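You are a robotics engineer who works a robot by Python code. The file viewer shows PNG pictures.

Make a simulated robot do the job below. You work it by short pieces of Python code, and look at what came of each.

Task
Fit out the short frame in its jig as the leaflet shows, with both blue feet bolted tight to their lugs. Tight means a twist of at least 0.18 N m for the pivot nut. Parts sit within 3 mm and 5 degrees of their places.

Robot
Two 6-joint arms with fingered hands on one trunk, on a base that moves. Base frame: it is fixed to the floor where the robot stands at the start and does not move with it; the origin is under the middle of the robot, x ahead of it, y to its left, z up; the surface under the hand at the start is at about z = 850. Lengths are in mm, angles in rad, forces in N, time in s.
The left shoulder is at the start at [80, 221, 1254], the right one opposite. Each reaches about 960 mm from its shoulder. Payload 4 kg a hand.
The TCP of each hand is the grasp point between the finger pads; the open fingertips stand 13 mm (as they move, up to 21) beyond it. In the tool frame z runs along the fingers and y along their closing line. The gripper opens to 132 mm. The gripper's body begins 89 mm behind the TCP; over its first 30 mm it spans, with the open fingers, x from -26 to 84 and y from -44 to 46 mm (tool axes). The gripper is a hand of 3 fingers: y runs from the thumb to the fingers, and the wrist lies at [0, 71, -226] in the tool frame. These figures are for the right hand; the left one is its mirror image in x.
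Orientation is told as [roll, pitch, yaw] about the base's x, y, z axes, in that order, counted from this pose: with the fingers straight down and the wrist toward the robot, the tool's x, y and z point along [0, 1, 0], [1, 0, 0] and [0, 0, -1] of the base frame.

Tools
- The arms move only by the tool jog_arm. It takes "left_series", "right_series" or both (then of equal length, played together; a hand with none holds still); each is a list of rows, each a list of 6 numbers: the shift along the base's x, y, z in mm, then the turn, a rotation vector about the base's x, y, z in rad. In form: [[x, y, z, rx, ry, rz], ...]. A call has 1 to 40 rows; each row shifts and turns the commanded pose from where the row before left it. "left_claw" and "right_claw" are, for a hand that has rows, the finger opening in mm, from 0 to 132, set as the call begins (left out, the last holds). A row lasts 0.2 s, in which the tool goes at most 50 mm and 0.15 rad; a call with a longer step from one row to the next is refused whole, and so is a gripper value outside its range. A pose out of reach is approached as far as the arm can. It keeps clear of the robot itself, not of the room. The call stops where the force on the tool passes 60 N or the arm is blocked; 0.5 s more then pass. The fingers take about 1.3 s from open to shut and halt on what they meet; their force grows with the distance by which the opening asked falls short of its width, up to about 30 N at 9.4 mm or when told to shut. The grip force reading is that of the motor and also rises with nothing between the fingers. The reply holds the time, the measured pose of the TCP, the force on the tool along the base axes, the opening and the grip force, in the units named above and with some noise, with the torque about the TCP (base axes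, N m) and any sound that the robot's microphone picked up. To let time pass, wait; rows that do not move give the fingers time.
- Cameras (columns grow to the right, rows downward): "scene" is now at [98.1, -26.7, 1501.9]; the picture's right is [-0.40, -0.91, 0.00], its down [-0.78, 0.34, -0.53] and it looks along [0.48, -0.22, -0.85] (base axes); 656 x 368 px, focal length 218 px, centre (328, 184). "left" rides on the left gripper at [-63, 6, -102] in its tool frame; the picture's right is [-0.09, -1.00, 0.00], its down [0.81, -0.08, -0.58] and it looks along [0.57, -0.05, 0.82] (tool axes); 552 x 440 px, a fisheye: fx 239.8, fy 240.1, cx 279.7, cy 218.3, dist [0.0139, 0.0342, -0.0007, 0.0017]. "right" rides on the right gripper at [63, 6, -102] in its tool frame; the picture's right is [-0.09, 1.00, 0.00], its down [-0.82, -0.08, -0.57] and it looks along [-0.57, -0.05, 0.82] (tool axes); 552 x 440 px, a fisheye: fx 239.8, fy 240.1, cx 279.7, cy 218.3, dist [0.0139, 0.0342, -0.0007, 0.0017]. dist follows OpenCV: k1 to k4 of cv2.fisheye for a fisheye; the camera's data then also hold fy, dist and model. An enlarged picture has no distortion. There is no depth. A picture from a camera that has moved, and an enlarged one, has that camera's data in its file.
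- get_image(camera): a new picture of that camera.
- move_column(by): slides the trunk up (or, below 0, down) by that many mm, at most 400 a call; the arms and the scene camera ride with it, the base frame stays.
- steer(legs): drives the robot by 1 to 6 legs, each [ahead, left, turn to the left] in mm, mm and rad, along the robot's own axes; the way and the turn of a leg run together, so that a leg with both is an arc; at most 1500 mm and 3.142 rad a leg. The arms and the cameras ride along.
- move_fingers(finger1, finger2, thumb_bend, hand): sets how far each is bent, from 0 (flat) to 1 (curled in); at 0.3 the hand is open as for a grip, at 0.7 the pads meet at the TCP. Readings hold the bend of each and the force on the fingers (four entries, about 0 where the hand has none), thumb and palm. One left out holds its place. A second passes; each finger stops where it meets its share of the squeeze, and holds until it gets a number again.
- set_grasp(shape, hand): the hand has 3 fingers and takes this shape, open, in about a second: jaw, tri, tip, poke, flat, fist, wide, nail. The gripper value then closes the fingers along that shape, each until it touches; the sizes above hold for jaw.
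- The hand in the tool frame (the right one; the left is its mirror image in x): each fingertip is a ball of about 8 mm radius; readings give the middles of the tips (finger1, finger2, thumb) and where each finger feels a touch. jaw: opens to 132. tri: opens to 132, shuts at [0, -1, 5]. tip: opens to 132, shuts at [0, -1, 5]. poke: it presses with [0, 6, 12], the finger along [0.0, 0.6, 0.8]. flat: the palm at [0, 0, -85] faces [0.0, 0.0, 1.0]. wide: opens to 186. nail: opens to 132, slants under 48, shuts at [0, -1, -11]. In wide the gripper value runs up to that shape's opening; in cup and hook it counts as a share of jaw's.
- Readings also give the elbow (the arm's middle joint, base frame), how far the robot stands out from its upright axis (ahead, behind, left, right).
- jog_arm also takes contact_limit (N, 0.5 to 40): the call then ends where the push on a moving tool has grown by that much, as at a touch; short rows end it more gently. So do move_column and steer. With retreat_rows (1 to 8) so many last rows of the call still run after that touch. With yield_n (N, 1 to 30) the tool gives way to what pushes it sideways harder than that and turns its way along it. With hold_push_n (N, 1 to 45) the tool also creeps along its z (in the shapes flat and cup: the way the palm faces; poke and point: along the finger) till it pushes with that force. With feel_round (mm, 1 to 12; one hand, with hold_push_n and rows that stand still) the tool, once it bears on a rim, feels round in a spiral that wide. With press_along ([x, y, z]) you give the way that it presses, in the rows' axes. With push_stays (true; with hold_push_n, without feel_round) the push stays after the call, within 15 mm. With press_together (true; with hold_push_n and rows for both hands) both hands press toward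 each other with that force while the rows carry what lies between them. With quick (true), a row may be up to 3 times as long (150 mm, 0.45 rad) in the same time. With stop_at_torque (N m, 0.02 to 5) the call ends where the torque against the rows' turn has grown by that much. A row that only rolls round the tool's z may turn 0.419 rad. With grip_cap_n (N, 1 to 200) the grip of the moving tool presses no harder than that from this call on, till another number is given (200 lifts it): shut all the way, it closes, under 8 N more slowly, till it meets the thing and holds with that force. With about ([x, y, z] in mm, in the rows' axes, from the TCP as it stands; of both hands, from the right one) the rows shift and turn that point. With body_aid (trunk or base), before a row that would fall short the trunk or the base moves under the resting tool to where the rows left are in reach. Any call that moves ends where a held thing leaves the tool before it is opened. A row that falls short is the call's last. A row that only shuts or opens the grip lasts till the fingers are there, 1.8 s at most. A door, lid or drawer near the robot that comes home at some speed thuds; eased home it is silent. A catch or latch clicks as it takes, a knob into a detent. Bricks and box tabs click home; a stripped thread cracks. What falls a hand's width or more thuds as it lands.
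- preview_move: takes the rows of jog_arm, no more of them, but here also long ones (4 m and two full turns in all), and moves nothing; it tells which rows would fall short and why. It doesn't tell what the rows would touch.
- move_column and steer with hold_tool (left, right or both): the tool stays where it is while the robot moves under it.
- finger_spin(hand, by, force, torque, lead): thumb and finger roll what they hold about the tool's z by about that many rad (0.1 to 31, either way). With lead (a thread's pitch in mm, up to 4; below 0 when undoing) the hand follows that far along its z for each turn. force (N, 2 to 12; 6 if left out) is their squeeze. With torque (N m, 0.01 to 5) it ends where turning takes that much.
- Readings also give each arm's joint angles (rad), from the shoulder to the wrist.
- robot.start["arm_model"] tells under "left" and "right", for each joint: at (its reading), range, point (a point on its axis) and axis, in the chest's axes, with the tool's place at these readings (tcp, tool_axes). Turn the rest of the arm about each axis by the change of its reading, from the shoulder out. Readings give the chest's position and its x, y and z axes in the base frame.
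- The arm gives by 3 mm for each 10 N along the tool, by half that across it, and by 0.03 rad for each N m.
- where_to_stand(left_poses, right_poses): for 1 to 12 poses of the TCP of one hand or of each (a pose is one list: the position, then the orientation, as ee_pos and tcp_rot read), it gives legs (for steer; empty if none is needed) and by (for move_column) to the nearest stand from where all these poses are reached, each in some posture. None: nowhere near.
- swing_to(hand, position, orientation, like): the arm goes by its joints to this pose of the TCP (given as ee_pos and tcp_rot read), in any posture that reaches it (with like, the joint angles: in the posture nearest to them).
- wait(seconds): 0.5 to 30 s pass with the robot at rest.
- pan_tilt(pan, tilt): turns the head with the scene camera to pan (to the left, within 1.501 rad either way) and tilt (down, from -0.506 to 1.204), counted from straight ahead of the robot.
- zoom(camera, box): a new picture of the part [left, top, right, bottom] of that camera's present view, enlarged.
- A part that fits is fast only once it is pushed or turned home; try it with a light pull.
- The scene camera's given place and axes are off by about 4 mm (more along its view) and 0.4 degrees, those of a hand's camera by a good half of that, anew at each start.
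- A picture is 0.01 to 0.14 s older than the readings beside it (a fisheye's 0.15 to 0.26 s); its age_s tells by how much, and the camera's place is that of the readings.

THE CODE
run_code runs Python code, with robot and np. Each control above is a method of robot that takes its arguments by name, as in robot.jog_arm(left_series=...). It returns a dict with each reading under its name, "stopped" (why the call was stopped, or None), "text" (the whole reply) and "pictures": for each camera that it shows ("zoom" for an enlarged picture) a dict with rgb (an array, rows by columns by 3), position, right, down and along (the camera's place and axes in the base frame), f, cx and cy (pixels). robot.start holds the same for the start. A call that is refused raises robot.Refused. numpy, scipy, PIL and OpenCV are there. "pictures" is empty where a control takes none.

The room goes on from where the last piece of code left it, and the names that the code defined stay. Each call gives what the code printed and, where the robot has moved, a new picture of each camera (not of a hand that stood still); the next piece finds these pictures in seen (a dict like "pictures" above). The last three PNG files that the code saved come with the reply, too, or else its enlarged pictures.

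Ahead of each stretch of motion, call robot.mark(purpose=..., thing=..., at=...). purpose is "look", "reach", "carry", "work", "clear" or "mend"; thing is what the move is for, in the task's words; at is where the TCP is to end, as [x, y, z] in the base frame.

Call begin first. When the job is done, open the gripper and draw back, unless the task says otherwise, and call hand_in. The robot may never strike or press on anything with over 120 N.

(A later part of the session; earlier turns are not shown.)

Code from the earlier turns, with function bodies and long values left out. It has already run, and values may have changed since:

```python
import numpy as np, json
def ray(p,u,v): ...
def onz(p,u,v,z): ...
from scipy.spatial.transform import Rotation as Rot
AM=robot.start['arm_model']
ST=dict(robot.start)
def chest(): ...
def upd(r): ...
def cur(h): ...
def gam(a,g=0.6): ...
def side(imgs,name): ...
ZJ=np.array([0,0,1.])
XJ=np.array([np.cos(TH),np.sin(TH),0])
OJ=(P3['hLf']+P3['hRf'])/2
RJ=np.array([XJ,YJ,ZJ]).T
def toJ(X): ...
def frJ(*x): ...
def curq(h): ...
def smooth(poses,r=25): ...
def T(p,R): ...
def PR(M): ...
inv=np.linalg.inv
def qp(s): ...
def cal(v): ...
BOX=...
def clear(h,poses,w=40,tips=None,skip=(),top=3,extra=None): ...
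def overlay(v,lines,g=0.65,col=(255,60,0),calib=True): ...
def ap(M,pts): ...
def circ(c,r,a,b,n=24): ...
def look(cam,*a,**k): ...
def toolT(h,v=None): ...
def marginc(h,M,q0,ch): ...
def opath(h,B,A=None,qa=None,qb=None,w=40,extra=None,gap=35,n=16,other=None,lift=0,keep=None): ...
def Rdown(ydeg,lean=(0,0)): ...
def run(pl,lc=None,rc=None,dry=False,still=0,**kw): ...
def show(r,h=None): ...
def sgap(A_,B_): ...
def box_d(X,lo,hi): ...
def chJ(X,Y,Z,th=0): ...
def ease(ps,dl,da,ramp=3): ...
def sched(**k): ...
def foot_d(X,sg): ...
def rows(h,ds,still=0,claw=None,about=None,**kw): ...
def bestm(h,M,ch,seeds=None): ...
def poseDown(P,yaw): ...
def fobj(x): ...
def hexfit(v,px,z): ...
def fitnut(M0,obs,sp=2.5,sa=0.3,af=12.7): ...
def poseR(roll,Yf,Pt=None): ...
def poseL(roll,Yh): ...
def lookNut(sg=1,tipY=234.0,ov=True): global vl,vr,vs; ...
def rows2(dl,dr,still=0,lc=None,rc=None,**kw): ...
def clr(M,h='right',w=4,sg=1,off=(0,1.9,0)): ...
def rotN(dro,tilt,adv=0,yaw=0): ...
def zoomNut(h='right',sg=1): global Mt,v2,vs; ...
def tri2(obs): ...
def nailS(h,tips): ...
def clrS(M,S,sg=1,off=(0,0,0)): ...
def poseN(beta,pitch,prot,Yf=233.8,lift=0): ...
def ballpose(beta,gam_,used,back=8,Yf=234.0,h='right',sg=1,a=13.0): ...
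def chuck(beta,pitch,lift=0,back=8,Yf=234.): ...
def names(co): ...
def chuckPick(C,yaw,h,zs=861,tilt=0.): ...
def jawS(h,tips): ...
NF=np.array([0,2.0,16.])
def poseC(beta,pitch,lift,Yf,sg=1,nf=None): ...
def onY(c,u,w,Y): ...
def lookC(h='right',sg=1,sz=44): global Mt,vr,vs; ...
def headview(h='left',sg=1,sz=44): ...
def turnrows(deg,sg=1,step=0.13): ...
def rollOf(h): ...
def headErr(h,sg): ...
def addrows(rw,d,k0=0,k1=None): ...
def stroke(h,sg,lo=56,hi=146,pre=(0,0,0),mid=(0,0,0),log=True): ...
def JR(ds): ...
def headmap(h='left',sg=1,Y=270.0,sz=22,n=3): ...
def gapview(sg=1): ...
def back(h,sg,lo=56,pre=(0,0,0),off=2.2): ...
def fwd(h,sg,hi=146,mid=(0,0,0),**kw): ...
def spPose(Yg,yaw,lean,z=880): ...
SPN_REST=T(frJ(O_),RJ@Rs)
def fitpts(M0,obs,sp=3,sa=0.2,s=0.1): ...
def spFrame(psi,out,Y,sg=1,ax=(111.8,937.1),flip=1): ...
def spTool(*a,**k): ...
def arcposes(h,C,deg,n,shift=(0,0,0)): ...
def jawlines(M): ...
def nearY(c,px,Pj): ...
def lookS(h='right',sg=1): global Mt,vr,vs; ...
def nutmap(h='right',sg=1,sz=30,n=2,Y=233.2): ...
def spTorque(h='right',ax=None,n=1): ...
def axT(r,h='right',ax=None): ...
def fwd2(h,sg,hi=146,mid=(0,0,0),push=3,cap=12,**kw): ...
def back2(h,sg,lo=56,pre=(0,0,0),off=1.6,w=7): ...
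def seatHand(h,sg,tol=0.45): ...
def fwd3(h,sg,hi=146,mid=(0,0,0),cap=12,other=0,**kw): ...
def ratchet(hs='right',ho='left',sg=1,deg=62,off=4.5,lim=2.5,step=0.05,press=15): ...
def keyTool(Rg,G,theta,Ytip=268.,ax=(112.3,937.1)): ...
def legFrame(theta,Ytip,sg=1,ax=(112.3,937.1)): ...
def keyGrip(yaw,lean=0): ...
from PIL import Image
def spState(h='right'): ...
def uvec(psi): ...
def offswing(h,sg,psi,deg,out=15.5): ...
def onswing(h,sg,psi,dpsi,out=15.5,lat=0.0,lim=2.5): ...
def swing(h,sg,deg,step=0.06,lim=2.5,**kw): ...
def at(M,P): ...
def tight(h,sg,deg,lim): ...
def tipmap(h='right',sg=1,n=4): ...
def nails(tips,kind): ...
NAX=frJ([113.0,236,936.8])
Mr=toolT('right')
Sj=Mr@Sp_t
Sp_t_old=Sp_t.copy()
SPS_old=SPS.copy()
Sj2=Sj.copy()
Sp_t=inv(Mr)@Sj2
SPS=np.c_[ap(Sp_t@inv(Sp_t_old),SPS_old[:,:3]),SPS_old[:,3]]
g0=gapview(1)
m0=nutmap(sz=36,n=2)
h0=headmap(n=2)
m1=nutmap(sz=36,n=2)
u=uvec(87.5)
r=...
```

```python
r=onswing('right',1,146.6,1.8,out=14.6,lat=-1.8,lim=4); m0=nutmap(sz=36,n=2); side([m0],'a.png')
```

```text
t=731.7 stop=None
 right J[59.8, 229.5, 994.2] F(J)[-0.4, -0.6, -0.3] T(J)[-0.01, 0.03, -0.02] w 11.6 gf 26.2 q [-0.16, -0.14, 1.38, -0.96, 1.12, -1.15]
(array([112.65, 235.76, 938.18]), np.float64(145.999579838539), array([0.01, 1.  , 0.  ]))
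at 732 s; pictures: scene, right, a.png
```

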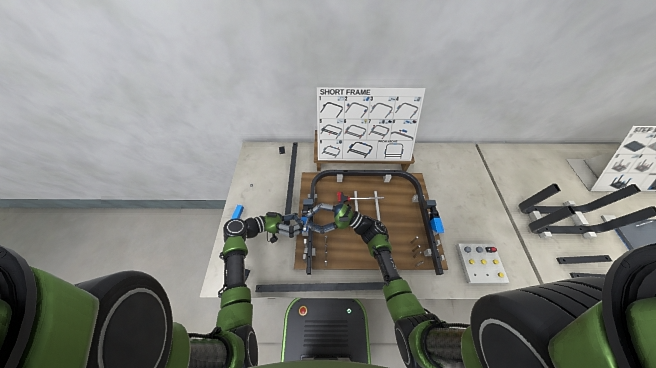

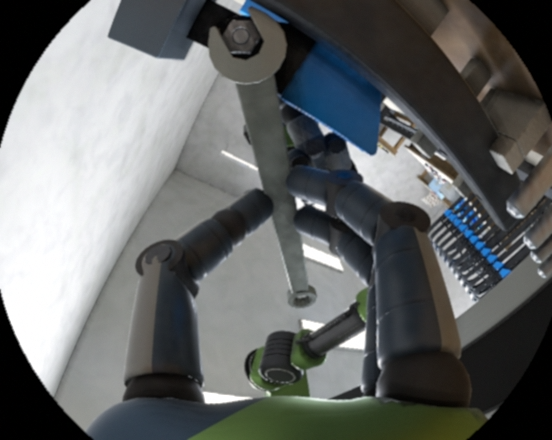

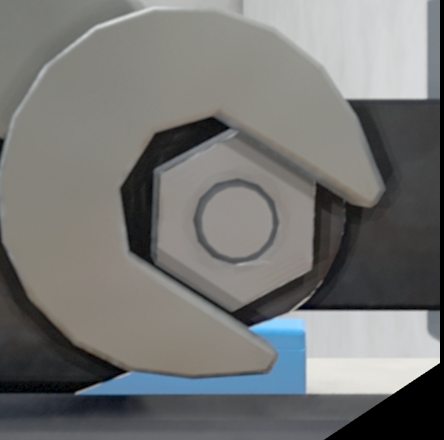

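```python
hs=[headmap(n=2)]; ms=[m0]
for dg in(25,20):
    r=tight('right',1,dg,6); hs.append(headmap(n=2)); ms.append(nutmap(sz=36,n=2))
    if r['stopped'] or axT(ST)[0]<-0.42: break
Image.fromarray(np.vstack([np.hstack(ms),np.hstack(hs)])).save('a.png')
```

```text
t=735.9 stop=None
 left J[49.4, 249.0, 966.7] F(J)[-0.0, 5.2, 6.3] T(J)[0.15, -0.02, 0.1] w 0.3 gf 11.8 q [0.29, -0.22, 1.61, 1.22, -1.25, -2.76]
 right J[88.7, 229.6, 1011.3] F(J)[-2.4, -0.4, -5.1] T(J)[-0.0, -0.04, 0.04] w 11.6 gf 25.9 q [-0.15, -0.12, 1.48, -1.22, 0.88, -0.56]
(array([113.33, 235.13, 938.21]), np.float64(121.09925932115276), array([0.01, 1.  , 0.  ])) axT (-0.4085193816396114, array([-2.74, -0.07, -4.65])) other (0.33582083125264167, array([0.43, 5.32, 5.63]))
t=739.7 stop=None
 left J[49.4, 248.6, 967.8] F(J)[2.6, 4.2, 7.0] T(J)[0.12, -0.04, 0.02] w 0.3 gf 12.3 q [0.29, -0.22, 1.61, 1.22, -1.25, -2.76]
 right J[114.0, 229.7, 1013.4] F(J)[-6.7, 0.8, -4.1] T(J)[-0.01, -0.1, 0.03] w 11.5 gf 26.0 q [-0.14, -0.08, 1.49, -1.52, 0.83, -0.03]
(array([112.11, 236.11, 937.08]), np.float64(101.30753299895852), array([0.01, 1.  , 0.  ])) axT (-0.5223749212853875, array([-5.88,  0.18, -3.74])) other (0.4559081693982017, array([2.28, 3.97, 6.59]))
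at 740 s; pictures: scene, right, a.png
```

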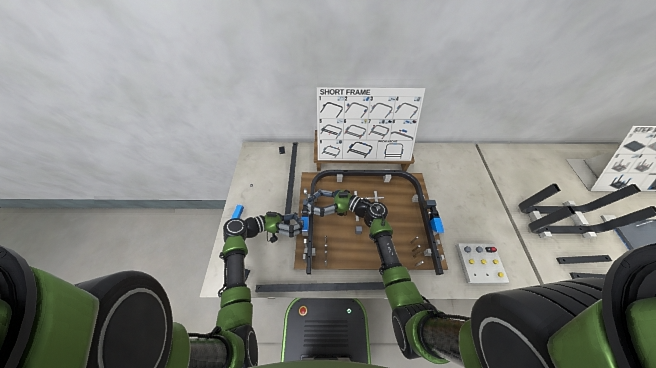

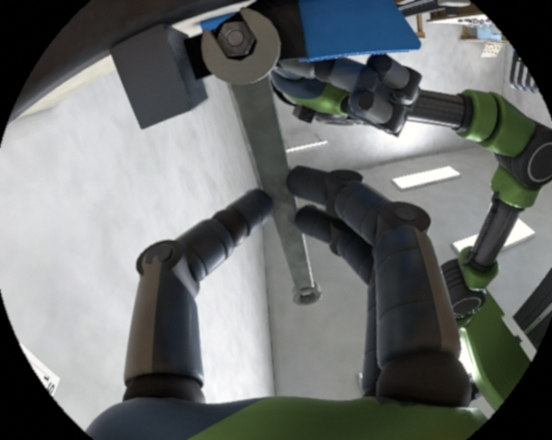

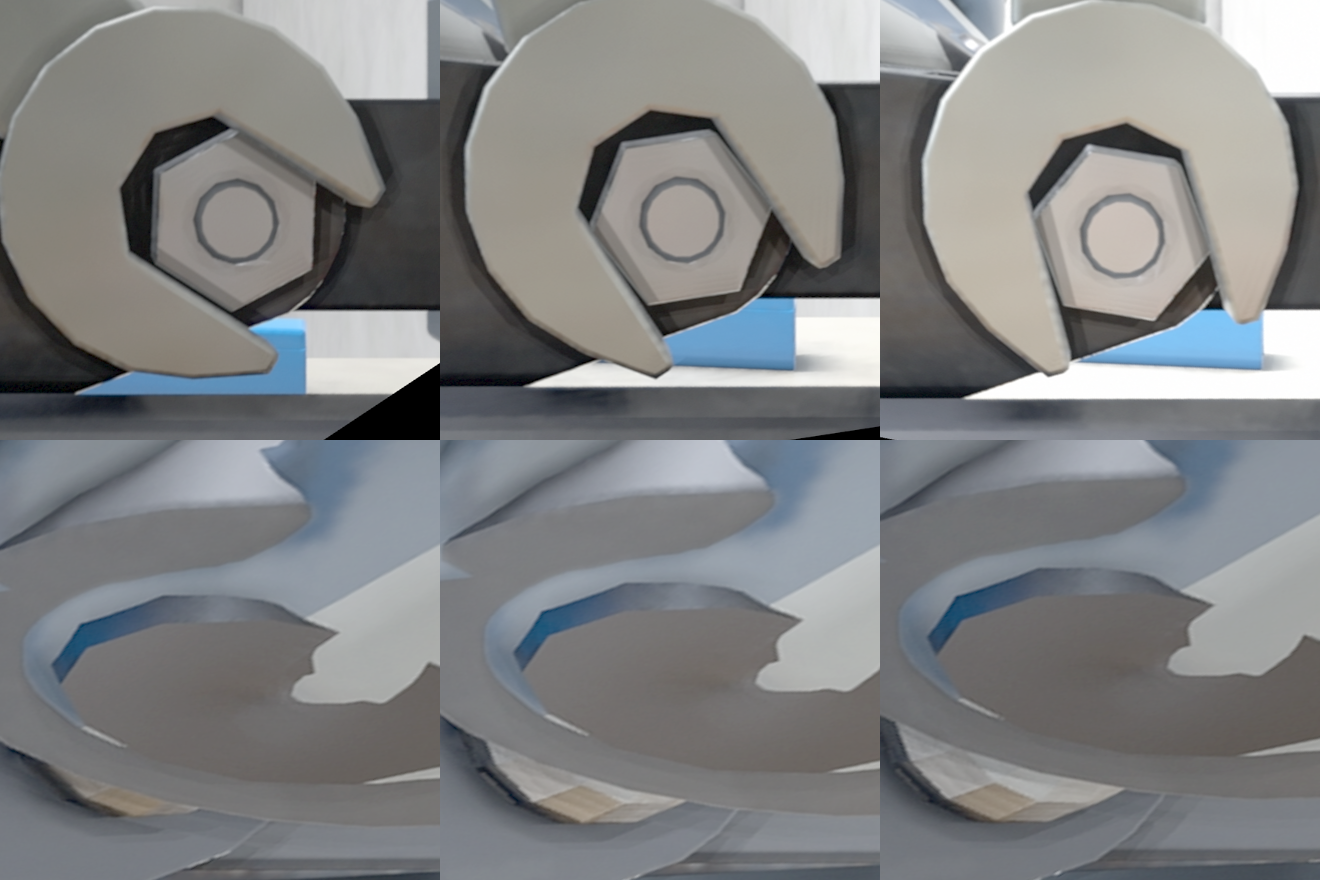

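```python
robot.mark(purpose='clear',thing='spanner off the left pivot nut',at=frJ([92,228,1028]).round().tolist())
upd(robot.jog_arm(right_series=JR([(0,0,0,0,-np.radians(4.5),0)]*2+[(0,0,0)]*3),about=(NAX-cur('right')[0]).round(2).tolist())); print('unloaded',spState(),axT(ST))
side([nutmap(sz=36,n=2)],'a.png')
for n in ['SP_HOME','SP_GRIP']: M=globals()[n]; print(n,toJ(M[:3,3]).round(1),(RJ.T@M[:3,:3]).round(3))
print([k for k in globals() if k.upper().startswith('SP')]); print(SPS.round(1))
```

```text
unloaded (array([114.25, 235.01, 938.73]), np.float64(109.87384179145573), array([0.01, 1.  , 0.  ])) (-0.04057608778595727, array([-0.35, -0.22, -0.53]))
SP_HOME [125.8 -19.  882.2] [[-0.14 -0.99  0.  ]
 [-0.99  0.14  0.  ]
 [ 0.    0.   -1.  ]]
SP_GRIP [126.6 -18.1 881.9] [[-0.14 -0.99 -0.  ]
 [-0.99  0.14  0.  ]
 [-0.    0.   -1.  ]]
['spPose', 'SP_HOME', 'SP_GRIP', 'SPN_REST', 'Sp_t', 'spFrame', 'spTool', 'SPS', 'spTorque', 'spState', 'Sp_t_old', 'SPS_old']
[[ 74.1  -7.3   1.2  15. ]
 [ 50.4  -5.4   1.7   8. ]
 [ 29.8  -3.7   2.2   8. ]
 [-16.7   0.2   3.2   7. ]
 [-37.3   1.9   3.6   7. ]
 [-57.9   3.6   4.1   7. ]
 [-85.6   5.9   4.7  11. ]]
at 743 s; pictures: scene, right, a.png
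```

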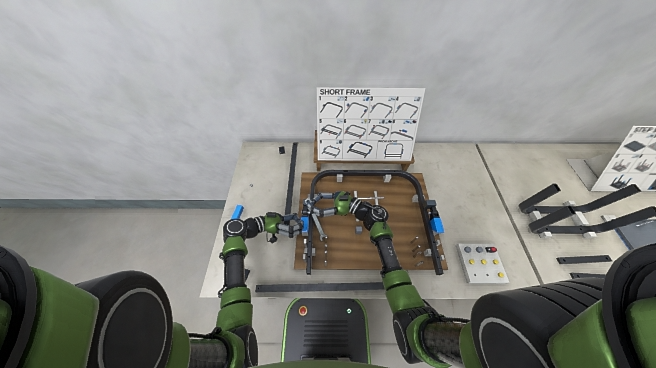

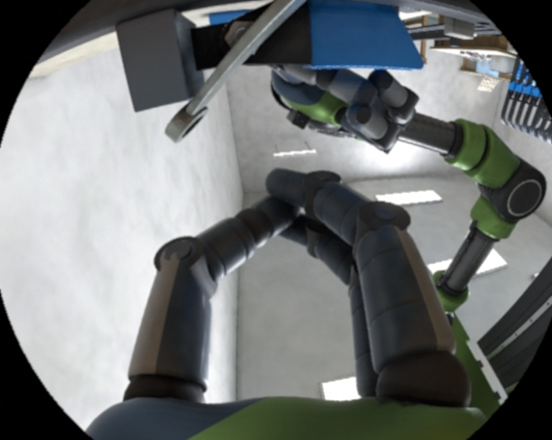

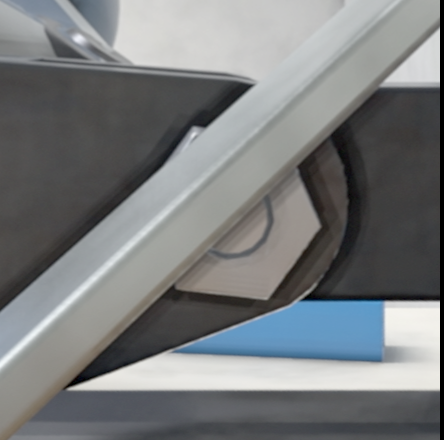

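```python
print([l for l in ST['text'].split('\n') if not l.startswith(('left_','right_','chest'))]); print(ST['right_width'],ST['right_fingertips'])
vs=look('scene',frJ([85,195,915]),240,out=900,n=5); vr=look('right',frJ([100,215,930]),170,out=900,n=2)
side([gam(vs['rgb']),gam(vr['rgb'])],'a.png'); print(SPN_REST, toJ(SPN_REST[:3,3]))
```

```text
['time_s: 741.7', "right joints allow a turn about the tool's z of: [2.443, -1.745]", 'trunk travel left (down, up): [-737.0, 103.0]', 'robot x, y, heading: [122.4, -24.1, -0.137]', 'stands out: [519.0, 290.0, 368.0, 301.0]', 'head pan, tilt: [0.0, 1.009]', 'stopped in row 5 (right hand): the held thing left the tool; the commanded pose is now the measured one']
0.3 [[12.4, 6.1, 4.7], [-11.6, 7.5, 4.9], [-0.4, -5.6, 3.8]]
[[   0.13   -0.99    0.    558.83]
 [  -0.99   -0.13    0.   -346.3 ]
 [   0.      0.     -1.    877.5 ]
 [   0.      0.      0.      1.  ]] [126.8 -87.6 877.5]
at 748 s; pictures: a.png
```

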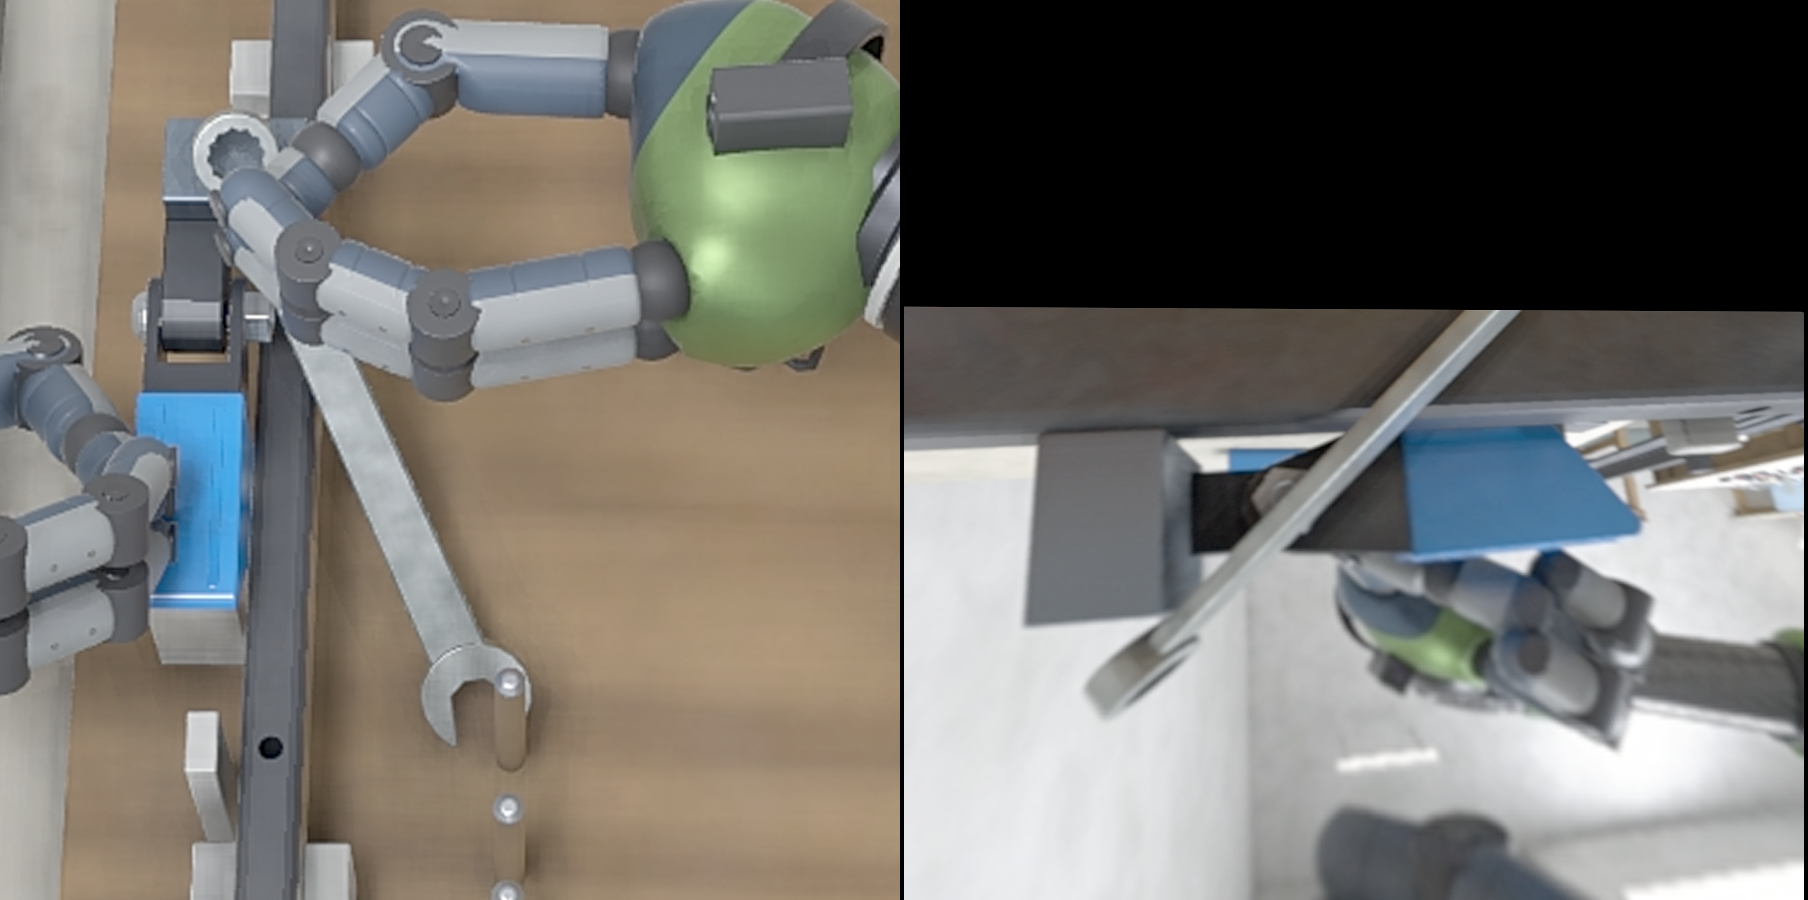

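```python
v1=look('scene',frJ([40,180,868]),70,out=640,n=6); v2=look('scene',frJ([130,243,968]),70,out=640,n=6); v3=look('right',frJ([135,247,972]),60,out=640,n=2)
side([gam(v1['rgb']),gam(v2['rgb']),gam(v3['rgb'])],'a.png')
print(toJ(onz(cal(vs),476,697,868)))
```

```text
[ 31.48 179.52 868.  ]
at 755 s; pictures: a.png
```

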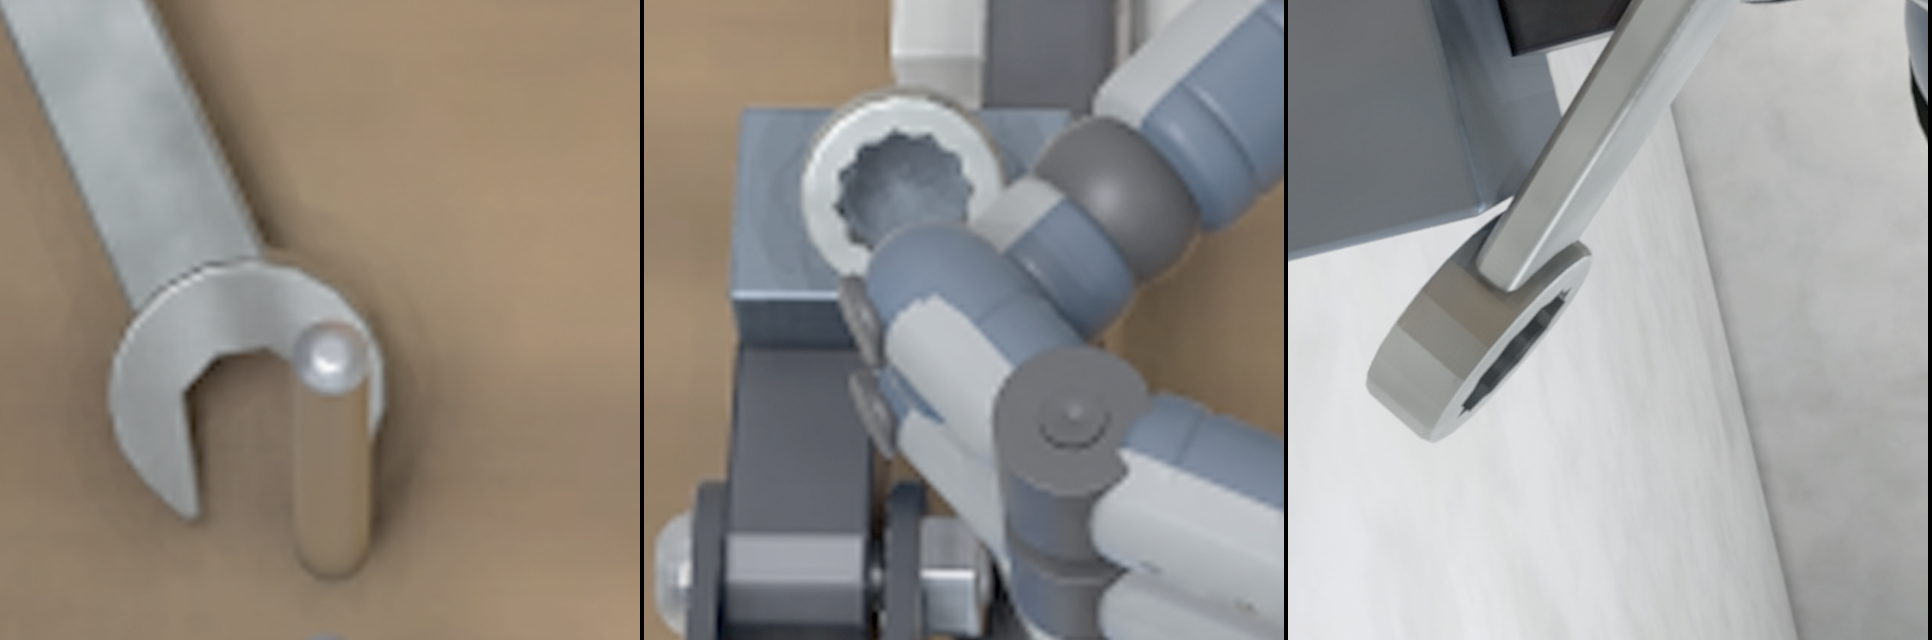

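```python
Pr,e=tri2([(cal(v2),(258,192)),(cal(v3),(226,346))]); print('ring top centre',toJ(Pr).round(1),e)
# jaw head centre: on the scene ray, 163-ish from the ring
o,d=ray(cal(v1),247,392)
for z in(868,870,872,874): Pj=o+d*(z-o[2])/d[2]; print(z,toJ(Pj).round(1),np.linalg.norm(Pj-Pr).round(1))
print('tip on board',toJ(onz(cal(v1),194,519,865)).round(1))
# ring plane from the two views: rim points
ringpx2=[(258,95),(160,190),(189,118),(329,120),(187,262),(357,185)]
ringpx3=[(144,440),(303,258),(296,248),(205,330),(250,360),(180,420)]
def ringres(x):
    C=Pr+x[:3]; n_=RJ@np.array([x[3],x[4],1.]); n_/=np.linalg.norm(n_); out=[]
    for v_,px in((cal(v2),ringpx2),(cal(v3),ringpx3[:2])):
        for u,w in px:
            o,d=ray(v_,u,w); a=np.linspace(0,2*np.pi,720); e1=np.cross(n_,ZJ+0.3*XJ); e1/=np.linalg.norm(e1); Q=C+x[5]*(np.cos(a)[:,None]*e1+np.sin(a)[:,None]*np.cross(n_,e1))
            out.append(np.linalg.norm(np.cross(Q-o,d),axis=1).min())
    return np.array(out)
# normal must be square to the shank and to the ring's long axis as the hand camera sees it
Pj=o=ray(cal(v1),247,392)[0]; d=ray(cal(v1),247,392)[1]; Pj=o+d*(872-o[2])/d[2]
dS=(Pr-Pj)/np.linalg.norm(Pr-Pj); o3,d3=ray(cal(v3),226,346); w0=np.cross(ZJ,dS); w0/=np.linalg.norm(w0); n0=np.cross(dS,w0)
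print('dir',(RJ.T@dS).round(3),'level normal',(RJ.T@n0).round(3),'angle of hand ray to level plane',np.degrees(np.arcsin(d3@n0)).round(1),'w comp',(d3@w0).round(2))
ims=[]
for rl in(0,10,20):
    n_=Rot.from_rotvec(dS*np.radians(rl)).as_matrix()@n0; w_=np.cross(n_,dS); ims.append(overlay(v3,[circ(Pr,10.8,dS,w_),circ(Pr-n_*8,10.8,dS,w_)]))
side(ims,'a.png')
```

```text
ring top centre [141.9 241.2 972. ] [0.19, 0.19]
868 [ 31.8 179.5 868. ] 163.5
870 [ 31.2 179.5 870. ] 162.7
872 [ 30.6 179.4 872. ] 161.9
874 [ 29.9 179.4 874. ] 161.1
tip on board [ 18.4 185.1 865. ]
dir [0.69 0.38 0.62] level normal [-0.54 -0.3   0.79] angle of hand ray to level plane -16.8 w comp 0.69
at 755 s; pictures: a.png
```

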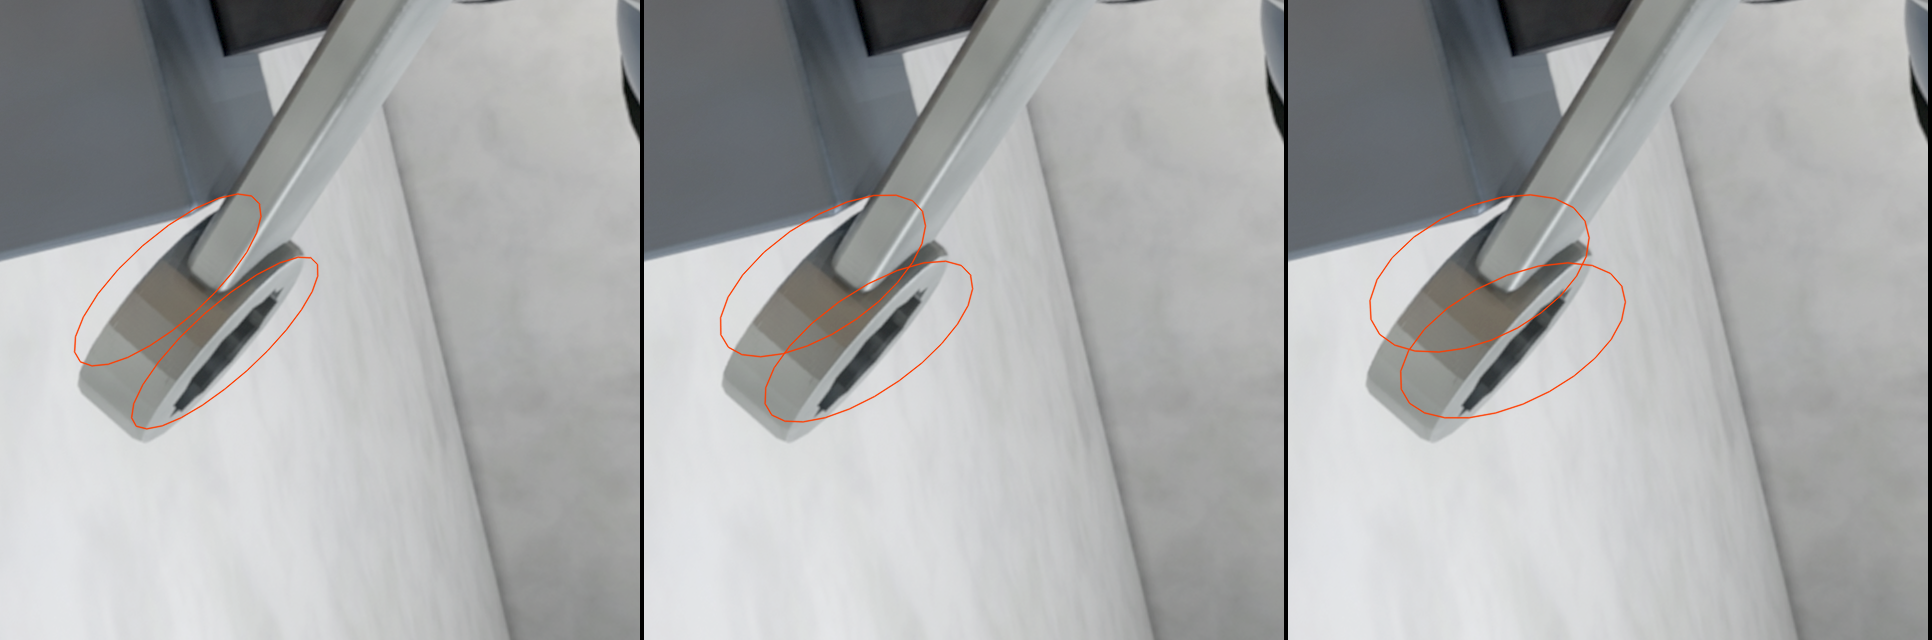

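```python
nS=Rot.from_rotvec(dS*np.radians(-3)).as_matrix()@n0; wS=np.cross(nS,dS); print(RJ.T@wS)
# shank centre line from the scene picture
def onplane(v,u,w,P,n): o,d=ray(cal(v),u,w); return o+d*((P-o)@n)/(d@n)
Ptop=(Pr+Pj)/2-nS*1.2
for a,b in[((0,5),(152,0)),((135,308),(262,252))]:
    A_,B_=onplane(v1,*a,Ptop,nS),onplane(v1,*b,Ptop,nS); print([( round((X-Pj)@dS,1), round((X-Pj)@wS,1)) for X in(A_,B_)])
def tipsAt(h,w):
    sx=1 if h=='right' else -1; t=w/2+7.5; return np.array([[12*sx,t,5],[-12*sx,t,5],[0,-t,4]])
def fullS(h,w): tp=tipsAt(h,w); return np.vstack([jawS(h,tp),nails(tp,'jaw')])
def obst(X):
    d=[foot_d(X,1),X[:,2]-861]
    for x in(16,-17,-39,-72): d.append(np.hypot(np.hypot(X[:,0]-x,X[:,1]-170),np.maximum(0,X[:,2]-925))-4)
    d.append(box_d(X,*BOX['key'])); return np.array(d)
def spG(s,rho,flip,lat=0):
    D=Rot.from_rotvec(dS*np.radians(rho)).as_matrix(); z=-D@nS; y=-flip*D@wS; R_=np.array([np.cross(y,z),y,z]).T
    return T(Pj-nS*3.2+dS*s+wS*lat-z*4.7,R_)
for flip in(1,-1):
  for s in(36,44):
    for rho in(0,10,20):
        M=spG(s,rho,flip); S_=fullS('right',22); X=(ap(M,S_[:,:3])-OJ)@RJ; D=obst(X)-S_[:,3]
        print(flip,s,rho,(RJ.T@M[:3,2]).round(2),'frame',D[0].min().round(1),D[0].argmin(),'board',D[1].min().round(1),'pins',D[2:6].min().round(1),'key',D[6].min().round(1),bestm('right',M,chest()),marginc('right',M,curq('right'),chest())[0])
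```

```text
[-0.46  0.89 -0.04]
[(np.float64(51.1), np.float64(6.9)), (np.float64(44.2), np.float64(-8.0))]
[(np.float64(13.9), np.float64(7.1)), (np.float64(13.2), np.float64(-7.7))]
1 36 0 [ 0.56  0.25 -0.79] frame -8.1 37 board 12.8 pins 23.1 key 78.1 (0.16, [-0.48, -0.3, 0.0, 1.87, 0.77, -1.07, 1.11]) 0.16
1 36 10 [ 0.48  0.4  -0.78] frame 1.4 36 board 10.0 pins 24.5 key 70.9 (0.19, [-0.34, -0.27, 0.0, 1.81, 0.98, -1.25, 0.92]) 0.19
1 36 20 [ 0.37  0.54 -0.75] frame 4.4 58 board 7.5 pins 16.4 key 59.9 (0.25, [-0.23, -0.21, 0.0, 1.71, 1.13, -1.45, 0.8]) 0.25
1 44 0 [ 0.56  0.25 -0.79] frame -8.1 36 board 17.7 pins 24.9 key 76.7 (0.17, [-0.48, -0.29, 0.0, 1.87, 0.77, -1.08, 1.12]) 0.17
1 44 10 [ 0.48  0.4  -0.78] frame -0.7 35 board 15.0 pins 28.4 key 69.5 (0.21, [-0.34, -0.25, 0.0, 1.81, 0.98, -1.26, 0.94]) 0.21
1 44 20 [ 0.37  0.54 -0.75] frame 1.4 58 board 12.5 pins 21.2 key 58.2 (0.26, [-0.23, -0.2, 0.0, 1.71, 1.13, -1.45, 0.82]) 0.27
-1 36 0 [ 0.56  0.25 -0.79] frame -9.3 21 board 11.1 pins 3.8 key 85.5 (0.25, [-0.97, -0.21, 0.0, 1.77, -0.95, -1.47, -0.78]) 0.25
-1 36 10 [ 0.48  0.4  -0.78] frame -5.4 20 board 13.9 pins 15.6 key 75.8 (0.19, [-0.85, -0.27, 0.0, 1.85, -0.8, -1.27, -0.9]) 0.19
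-1 36 20 [ 0.37  0.54 -0.75] frame -0.2 19 board 15.7 pins 12.1 key 65.3 (0.16, [-0.71, -0.3, 0.0, 1.88, -0.6, -1.08, -1.08]) -4.39
-1 44 0 [ 0.56  0.25 -0.79] frame -9.1 10 board 16.0 pins 4.3 key 83.2 (0.27, [-0.96, -0.19, 0.0, 1.77, -0.95, -1.47, -0.8]) 0.27
-1 44 10 [ 0.48  0.4  -0.78] frame -8.2 19 board 18.9 pins 17.2 key 73.3 (0.21, [-0.84, -0.25, 0.0, 1.85, -0.8, -1.28, -0.91]) 0.21
-1 44 20 [ 0.37  0.54 -0.75] frame -2.9 19 board 20.7 pins 15.8 key 62.5 (0.17, [-0.7, -0.29, 0.0, 1.89, -0.59, -1.09, -1.09]) -4.44
at 755 s; pictures: none, as the robot has not moved
```

```python
SPL=T(Pj-nS*3.2,np.array([dS,wS,nS]).T)   # spanner frame: x jaw->ring, z top face
def spRest(Pjaw,head,z=877.5): a=np.radians(head); x=RJ@[np.cos(a),np.sin(a),0]; return T(frJ([Pjaw[0],Pjaw[1],z]),np.array([x,np.cross(ZJ,x),ZJ]).T)
G=spG(37,15,1); Gs=inv(SPL)@G
print('grasp',marginc('right',G,[0,0,0,1.7,1,-1.3,0.9],chest()),marginc('right',G,curq('right'),chest()))
for Pjw,hd in[((126,-88),90),((126,-70),80),((126,-70),70),((140,70),-90),((140,70),-75),((125,60),-60)]:
    M=spRest(Pjw,hd)@Gs; print(Pjw,hd,toJ(M[:3,3]).round(),bestm('right',M,chest()),marginc('right',M,[0,0,0,1.7,-2,1.3,-2],chest()))
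print('left at home, camera on jaw side')
for c in[(-350,172,1484),(-350,-172,1484),(-485,-191,1575),(-550,0,1575),(-600,0,1575),(-650,0,1575),(-500,150,1575),(-600,150,1575)]:
    print(c,[bestm('left',poseDown([126,-19,882],y),chJ(*c))[0] for y in(-8,8,172,188)])
print(np.round(AM['right']['range'],2))
```

```text
grasp (0.22, [-0.28, -0.24, 0.0, 1.76, 1.06, -1.35, 0.86]) (0.22, [-0.28, -0.24, 0.0, 1.76, -2.08, 1.35, -2.28])
(126, -88) 90 [127. -51. 882.] (-1.72, [0.0, 0.9, 0.0, 0.03, 0.0, -2.01, 0.0]) (-3.85, [0.06, 0.89, 0.0, 0.03, -2.86, 2.01, -2.99])
(126, -70) 80 [134. -34. 882.] (-1.58, [0.01, 0.91, 0.0, 0.03, 0.15, -2.01, 0.15]) (-2.28, [0.04, 0.9, 0.0, 0.03, -2.86, 2.01, -2.92])
(126, -70) 70 [140. -36. 882.] (-1.55, [0.05, 0.91, 0.0, 0.03, 0.26, -1.99, 0.26]) (-1.57, [0.06, 0.91, 0.0, 0.03, -2.86, 1.99, -2.87])
(140, 70) -90 [139.  33. 882.] (0.24, [-0.28, -0.22, 0.0, 1.81, -0.37, -0.69, -2.69]) (-2.3, [-0.07, -0.25, 0.0, 1.81, -2.86, 0.57, -0.16])
(140, 70) -75 [148.  34. 882.] (0.01, [-0.17, -0.2, 0.0, 1.8, 0.12, -0.65, 2.99]) (-0.57, [-0.12, -0.2, 0.0, 1.79, -2.86, 0.64, -0.3])
(125, 60) -60 [142.  27. 882.] (0.27, [-0.05, -0.19, 0.0, 1.79, 0.56, -0.78, 2.44]) (0.27, [-0.05, -0.19, 0.0, 1.79, -2.58, 0.78, -0.7])
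left at home, camera on jaw side
(-350, 172, 1484) [-0.46, -0.09, 0.75, 0.8]
(-350, -172, 1484) [-3.31, -3.02, -0.58, 0.29]
(-485, -191, 1575) [-1.57, -1.53, -0.19, 0.28]
(-550, 0, 1575) [-4.59, -4.42, -0.94, -1.18]
(-600, 0, 1575) [-6.01, -5.85, -2.49, -2.69]
(-650, 0, 1575) [-7.48, -7.34, -4.12, -4.3]
(-500, 150, 1575) [-5.29, -5.02, -2.04, -2.38]
(-600, 150, 1575) [-7.96, -7.73, -4.87, -5.13]
[[-1.87  1.87]
 [-0.46  2.16]
 [ 0.    0.  ]
 [ 0.03  2.57]
 [-2.86  2.86]
 [-2.01  2.01]
 [-3.    3.  ]]
at 755 s; pictures: none, as the robot has not moved
```

```python
seed=[[-0.5,0.6,0,0.8,a,-1.8,b] for a in(-0.8,0.3) for b in(-0.5,0.8)]
for c in[(-350,172,1484),(-350,200,1420),(-350,200,1560),(-400,200,1484),(-450,200,1420),(-350,172,1380)]:
    print(c,[bestm('left',T(frJ([126,-19,882]),Rdown(y,(l,0))),chJ(*c),seed) for y,l in((0,0),(0,0.15),(8,0.15))])
```

```text
(-350, 172, 1484) [(-0.29, [-0.72, 0.92, 0.0, 0.21, 0.44, -1.67, 0.64]), (0.24, [-0.76, 0.71, 0.0, 0.65, 0.37, -1.76, 0.75]), (0.27, [-0.75, 0.67, 0.0, 0.72, 0.44, -1.73, 0.87])]
(-350, 200, 1420) [(0.13, [-0.75, 0.9, 0.0, 0.46, 0.48, -1.87, 0.77]), (0.09, [-0.79, 0.73, 0.0, 0.8, 0.41, -1.91, 0.85]), (0.14, [-0.78, 0.7, 0.0, 0.86, 0.46, -1.87, 0.98])]
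(-350, 200, 1560) [(-2.27, [-0.76, 0.83, 0.0, 0.21, 0.46, -1.44, 0.6]), (-1.46, [-0.79, 0.83, 0.0, 0.21, 0.39, -1.36, 0.64]), (-1.26, [-0.78, 0.82, 0.0, 0.21, 0.45, -1.31, 0.73])]
(-400, 200, 1484) [(-1.92, [-0.71, 0.95, 0.0, 0.21, 0.43, -1.58, 0.61]), (-1.05, [-0.74, 0.95, 0.0, 0.21, 0.36, -1.51, 0.64]), (-0.85, [-0.73, 0.94, 0.0, 0.21, 0.42, -1.47, 0.74])]
(-450, 200, 1420) [(-2.11, [-0.66, 1.05, 0.0, 0.21, 0.41, -1.67, 0.61]), (-1.21, [-0.69, 1.05, 0.0, 0.21, 0.34, -1.61, 0.63]), (-1.01, [-0.68, 1.04, 0.0, 0.21, 0.41, -1.56, 0.74])]
(-350, 172, 1380) [(-1.03, [-0.72, 0.89, 0.0, 0.56, 0.49, -2.01, 0.82]), (-1.03, [-0.76, 0.65, 0.0, 1.02, 0.42, -2.01, 0.91]), (-0.4, [-0.75, 0.62, 0.0, 1.11, 0.48, -2.01, 1.04])]
at 755 s; pictures: none, as the robot has not moved
```

```python
print(NF, BOX['caps'],BOX['spanner'],BOX['key'])
vn=look('scene',frJ([284.6,521.5,853]),40,out=600,n=6); side([gam(vn['rgb'])],'a.png')
```

```text
[ 0.  2. 16.] ([45, -52, 860], [80, 52, 905]) ([105, -95, 860], [145, 90, 884]) ([140, -85, 860], [235, 115, 898])
at 759 s; pictures: a.png
```

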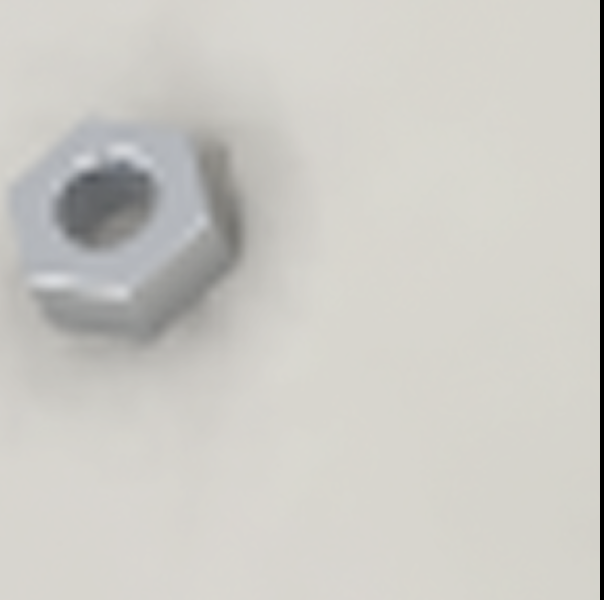

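```python
Cn,an=hexfit(vn,[(88,122),(182,122),(212,218),(131,300),(30,290),(8,196)],856)
for yaw in an+60*np.arange(-3,4):
    print(round(yaw),bestm('left',chuckPick(Cn,yaw,0,849.5,-2),chest()))
v1b=look('scene',frJ([40,180,868]),70,out=640,n=4); v3b=look('right',frJ([135,247,972]),60,out=640,n=1)
side([gam(v1b['rgb']),gam(v3b['rgb'])],'a.png')
```

```text
centre [284.78 521.07 856.  ] r [7.15 7.72 7.38 7.64 7.67 7.23] flat normal -5.4
-185 (0.33, [0.26, 0.4, 0.0, 1.09, 0.28, -0.88, 2.67])
-125 (0.76, [0.15, 0.45, 0.0, 1.01, -0.54, -1.04, -2.17])
-65 (0.29, [0.13, 0.72, 0.0, 0.54, -0.63, -1.51, -1.15])
-5 (-0.86, [0.2, 0.91, 0.0, 0.21, -0.18, -1.69, -0.26])
55 (-0.55, [0.29, 0.9, 0.0, 0.21, 0.39, -1.62, 0.58])
115 (0.53, [0.33, 0.59, 0.0, 0.78, 0.68, -1.36, 1.53])
175 (0.33, [0.26, 0.4, 0.0, 1.09, 0.28, -0.88, 2.67])
at 763 s; pictures: a.png
```

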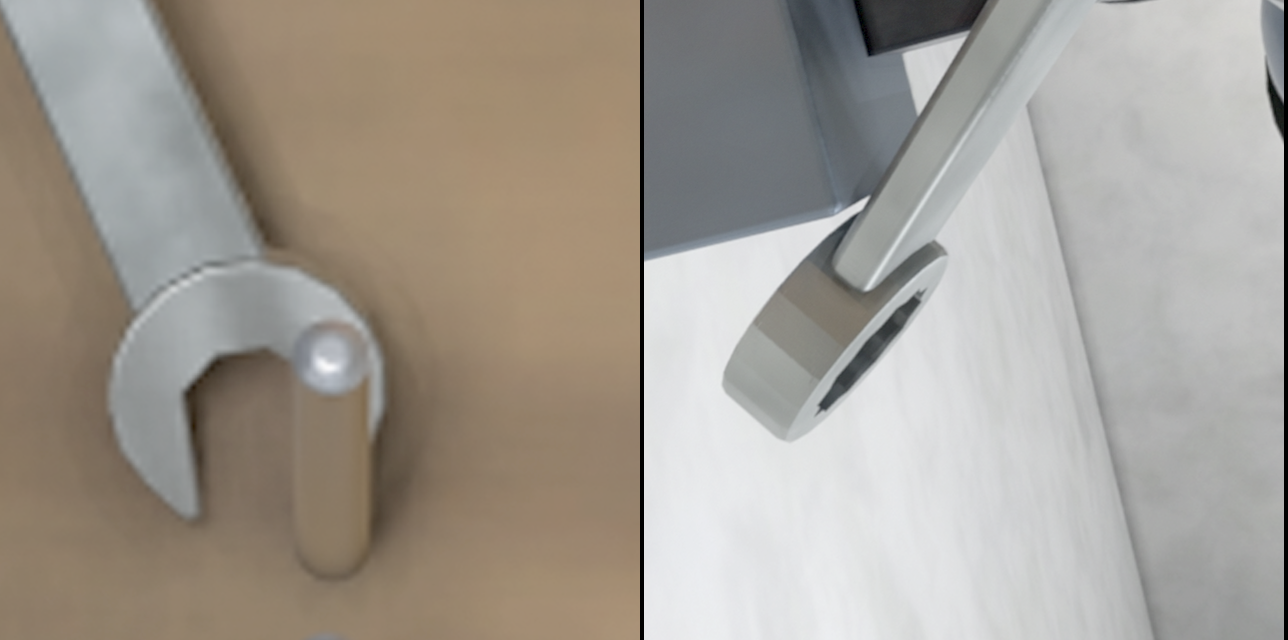

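```python
def back_(M,d): N=M.copy(); N[:3,3]-=M[:3,2]*d; return N
def up_(M,dz,dx=0,dy=0): N=M.copy(); N[:3,3]+=RJ@[dx,dy,dz]; return N
spS=np.array([np.r_[ap(SPL,[[s,0,0]])[0],r_] for s,r_ in[(0,14)]+[(s,7) for s in range(15,155,10)]+[(163,11.5)]])
def pathclr(ps,S_,extra=None,ob=obst):
    best=[]
    for p,R_ in ps:
        W=S_[:,:3]@R_.T+p; D=ob((W-OJ)@RJ)-S_[:,3]; best.append(list(D.min(1))+([sgap(np.c_[W,S_[:,3]],extra)] if extra is not None else []))
    best=np.array(best); return best.min(0).round(1),best.argmin(0)
G=spG(37,15,1,lat=-0.6); Gpre=back_(G,42)
BOX['spanner_lean']=([20,165,860],[155,255,980])
A1=(cur('right')[0]+RJ@[-8,-22,6],cur('right')[1])
del BOX['spanner_lean']
pr=opath('right',PR(back_(G,75)),A=A1,qb=np.array([-0.28,-0.24,0,1.76,-2.08,1.35,-2.28]),w=24,gap=30)
pr=smooth([cur('right')]+pr[2:-2:3]+[PR(Gpre)],15); pr=ease(pr,30,0.14)
print(pathclr(pr,fullS('right',24),spS)); print(pathclr([PR(back_(G,d)) for d in np.linspace(42,0,15)],fullS('right',23)))
YAWN=an-120; Npre=up_(chuckPick(Cn,YAWN,0,849.5,-2),45)
B1=(cur('left')[0]+RJ@[2,14,14],cur('left')[1])
pl=opath('left',PR(Npre),A=B1,qb=np.array([0.15,0.45,0,1.01,-0.54,-1.04,-2.17]),w=10,gap=35,lift=30)
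pl=ease(smooth([cur('left')]+pl[::4],10),42,0.14); clear('left',pl[3:],w=10)
P_=sched(left=(pl,0),right=(pr,2)); run(P_,dry=True)
```

```text
(array([23.3, 41.5,  9.7, 27.3, 41. , 64.3, 38.3, 29. ]), array([22, 22, 22, 22, 22, 22,  0, 22]))
(array([ 3.6,  9.3,  9.4, 25.2, 38.1, 59.8, 64.7]), array([14, 14,  0, 14, 14, 14, 14]))
 clear left [('footL', (31.7, 0, 28)), ('earL', (34.6, 0, 28)), ('lugL', (40.7, 0, 28))]
 left: 24 rows, ik err 0.0000, margins [1.48 0.25 0.85 1.65 0.59 0.24], end q [ 0.15  0.43  0.    1.18 -0.5  -1.16 -2.25], elbow zmin 1108
 right: 24 rows, ik err 0.0000, margins [1.64 0.13 0.54 0.78 0.53 0.76], end q [-0.22 -0.31  0.    1.91 -2.09  1.44 -2.24], elbow zmin 1108
every row is in reach
at 765 s; pictures: scene
```

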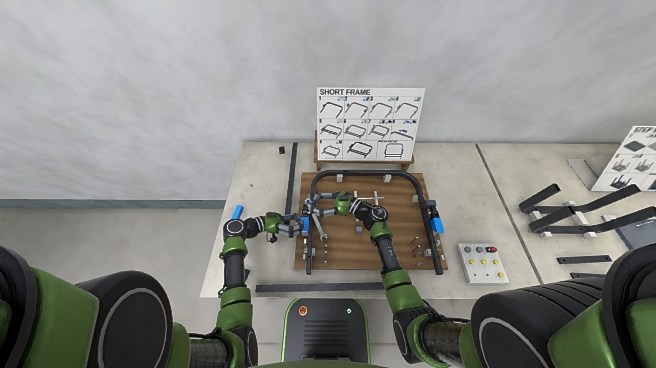

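```python
robot.mark(purpose='mend',thing='spanner that slipped; left hand on to the second nut',at=G[:3,3].round().tolist())
run(P_,rc=23,still=2)
r=robot.set_grasp(shape='jaw',hand='left'); show(r,'left')
vs=look('scene',frJ([65,195,905]),150,out=640,n=4); vr=look('right',frJ([55,192,890]),110,out=640,n=2); vl=look('left',frJ(Cn),40,out=640,n=2)
ln=[[ap(SPL,[[s,w_*np.interp(s,[13,152],[7.4,4.6]),2]])[0] for s in(13,152)] for w_ in(-1,1)]
side([overlay(vs,ln),overlay(vr,ln),gam(vl['rgb'])],'a.png')
```

```text
left: 24 rows, ik err 0.0000, margins [1.48 0.25 0.85 1.65 0.59 0.24], end q [ 0.15  0.43  0.    1.18 -0.5  -1.16 -2.25], elbow zmin 1108
 right: 24 rows, ik err 0.0000, margins [1.64 0.13 0.54 0.78 0.53 0.76], end q [-0.22 -0.31  0.    1.91 -2.09  1.44 -2.24], elbow zmin 1108
t=772.0 stop=None
 left J[287.5, 523.9, 907.0] F(J)[-0.7, -0.4, -0.8] T(J)[-0.01, -0.02, 0.0] w 0.3 gf 12.4 q [0.15, 0.42, 1.2, -0.5, -1.17, -2.25]
 right J[38.2, 172.2, 927.8] F(J)[-0.7, 0.3, -0.1] T(J)[0.03, -0.04, -0.03] w 21.5 gf 0.1 q [-0.23, -0.32, 1.92, -2.09, 1.44, -2.25]
  left J [287.5 523.9 907. ]  miss(J) [ 0.9  0.3 -0.4] rot miss [-0.  1. -2.]
  right J [ 38.2 172.2 927.8]  miss(J) [ 0.1  0.6 -0.5] rot miss [-1. -6.  7.]
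t=773.1 stop=None
 left J[287.6, 523.9, 907.0] F(J)[0.2, -0.6, 0.1] T(J)[-0.02, -0.0, 0.01] w 130.9 gf 0.1 q [0.15, 0.42, 1.2, -0.5, -1.17, -2.25]
at 773 s; pictures: scene, right, left, a.png
```

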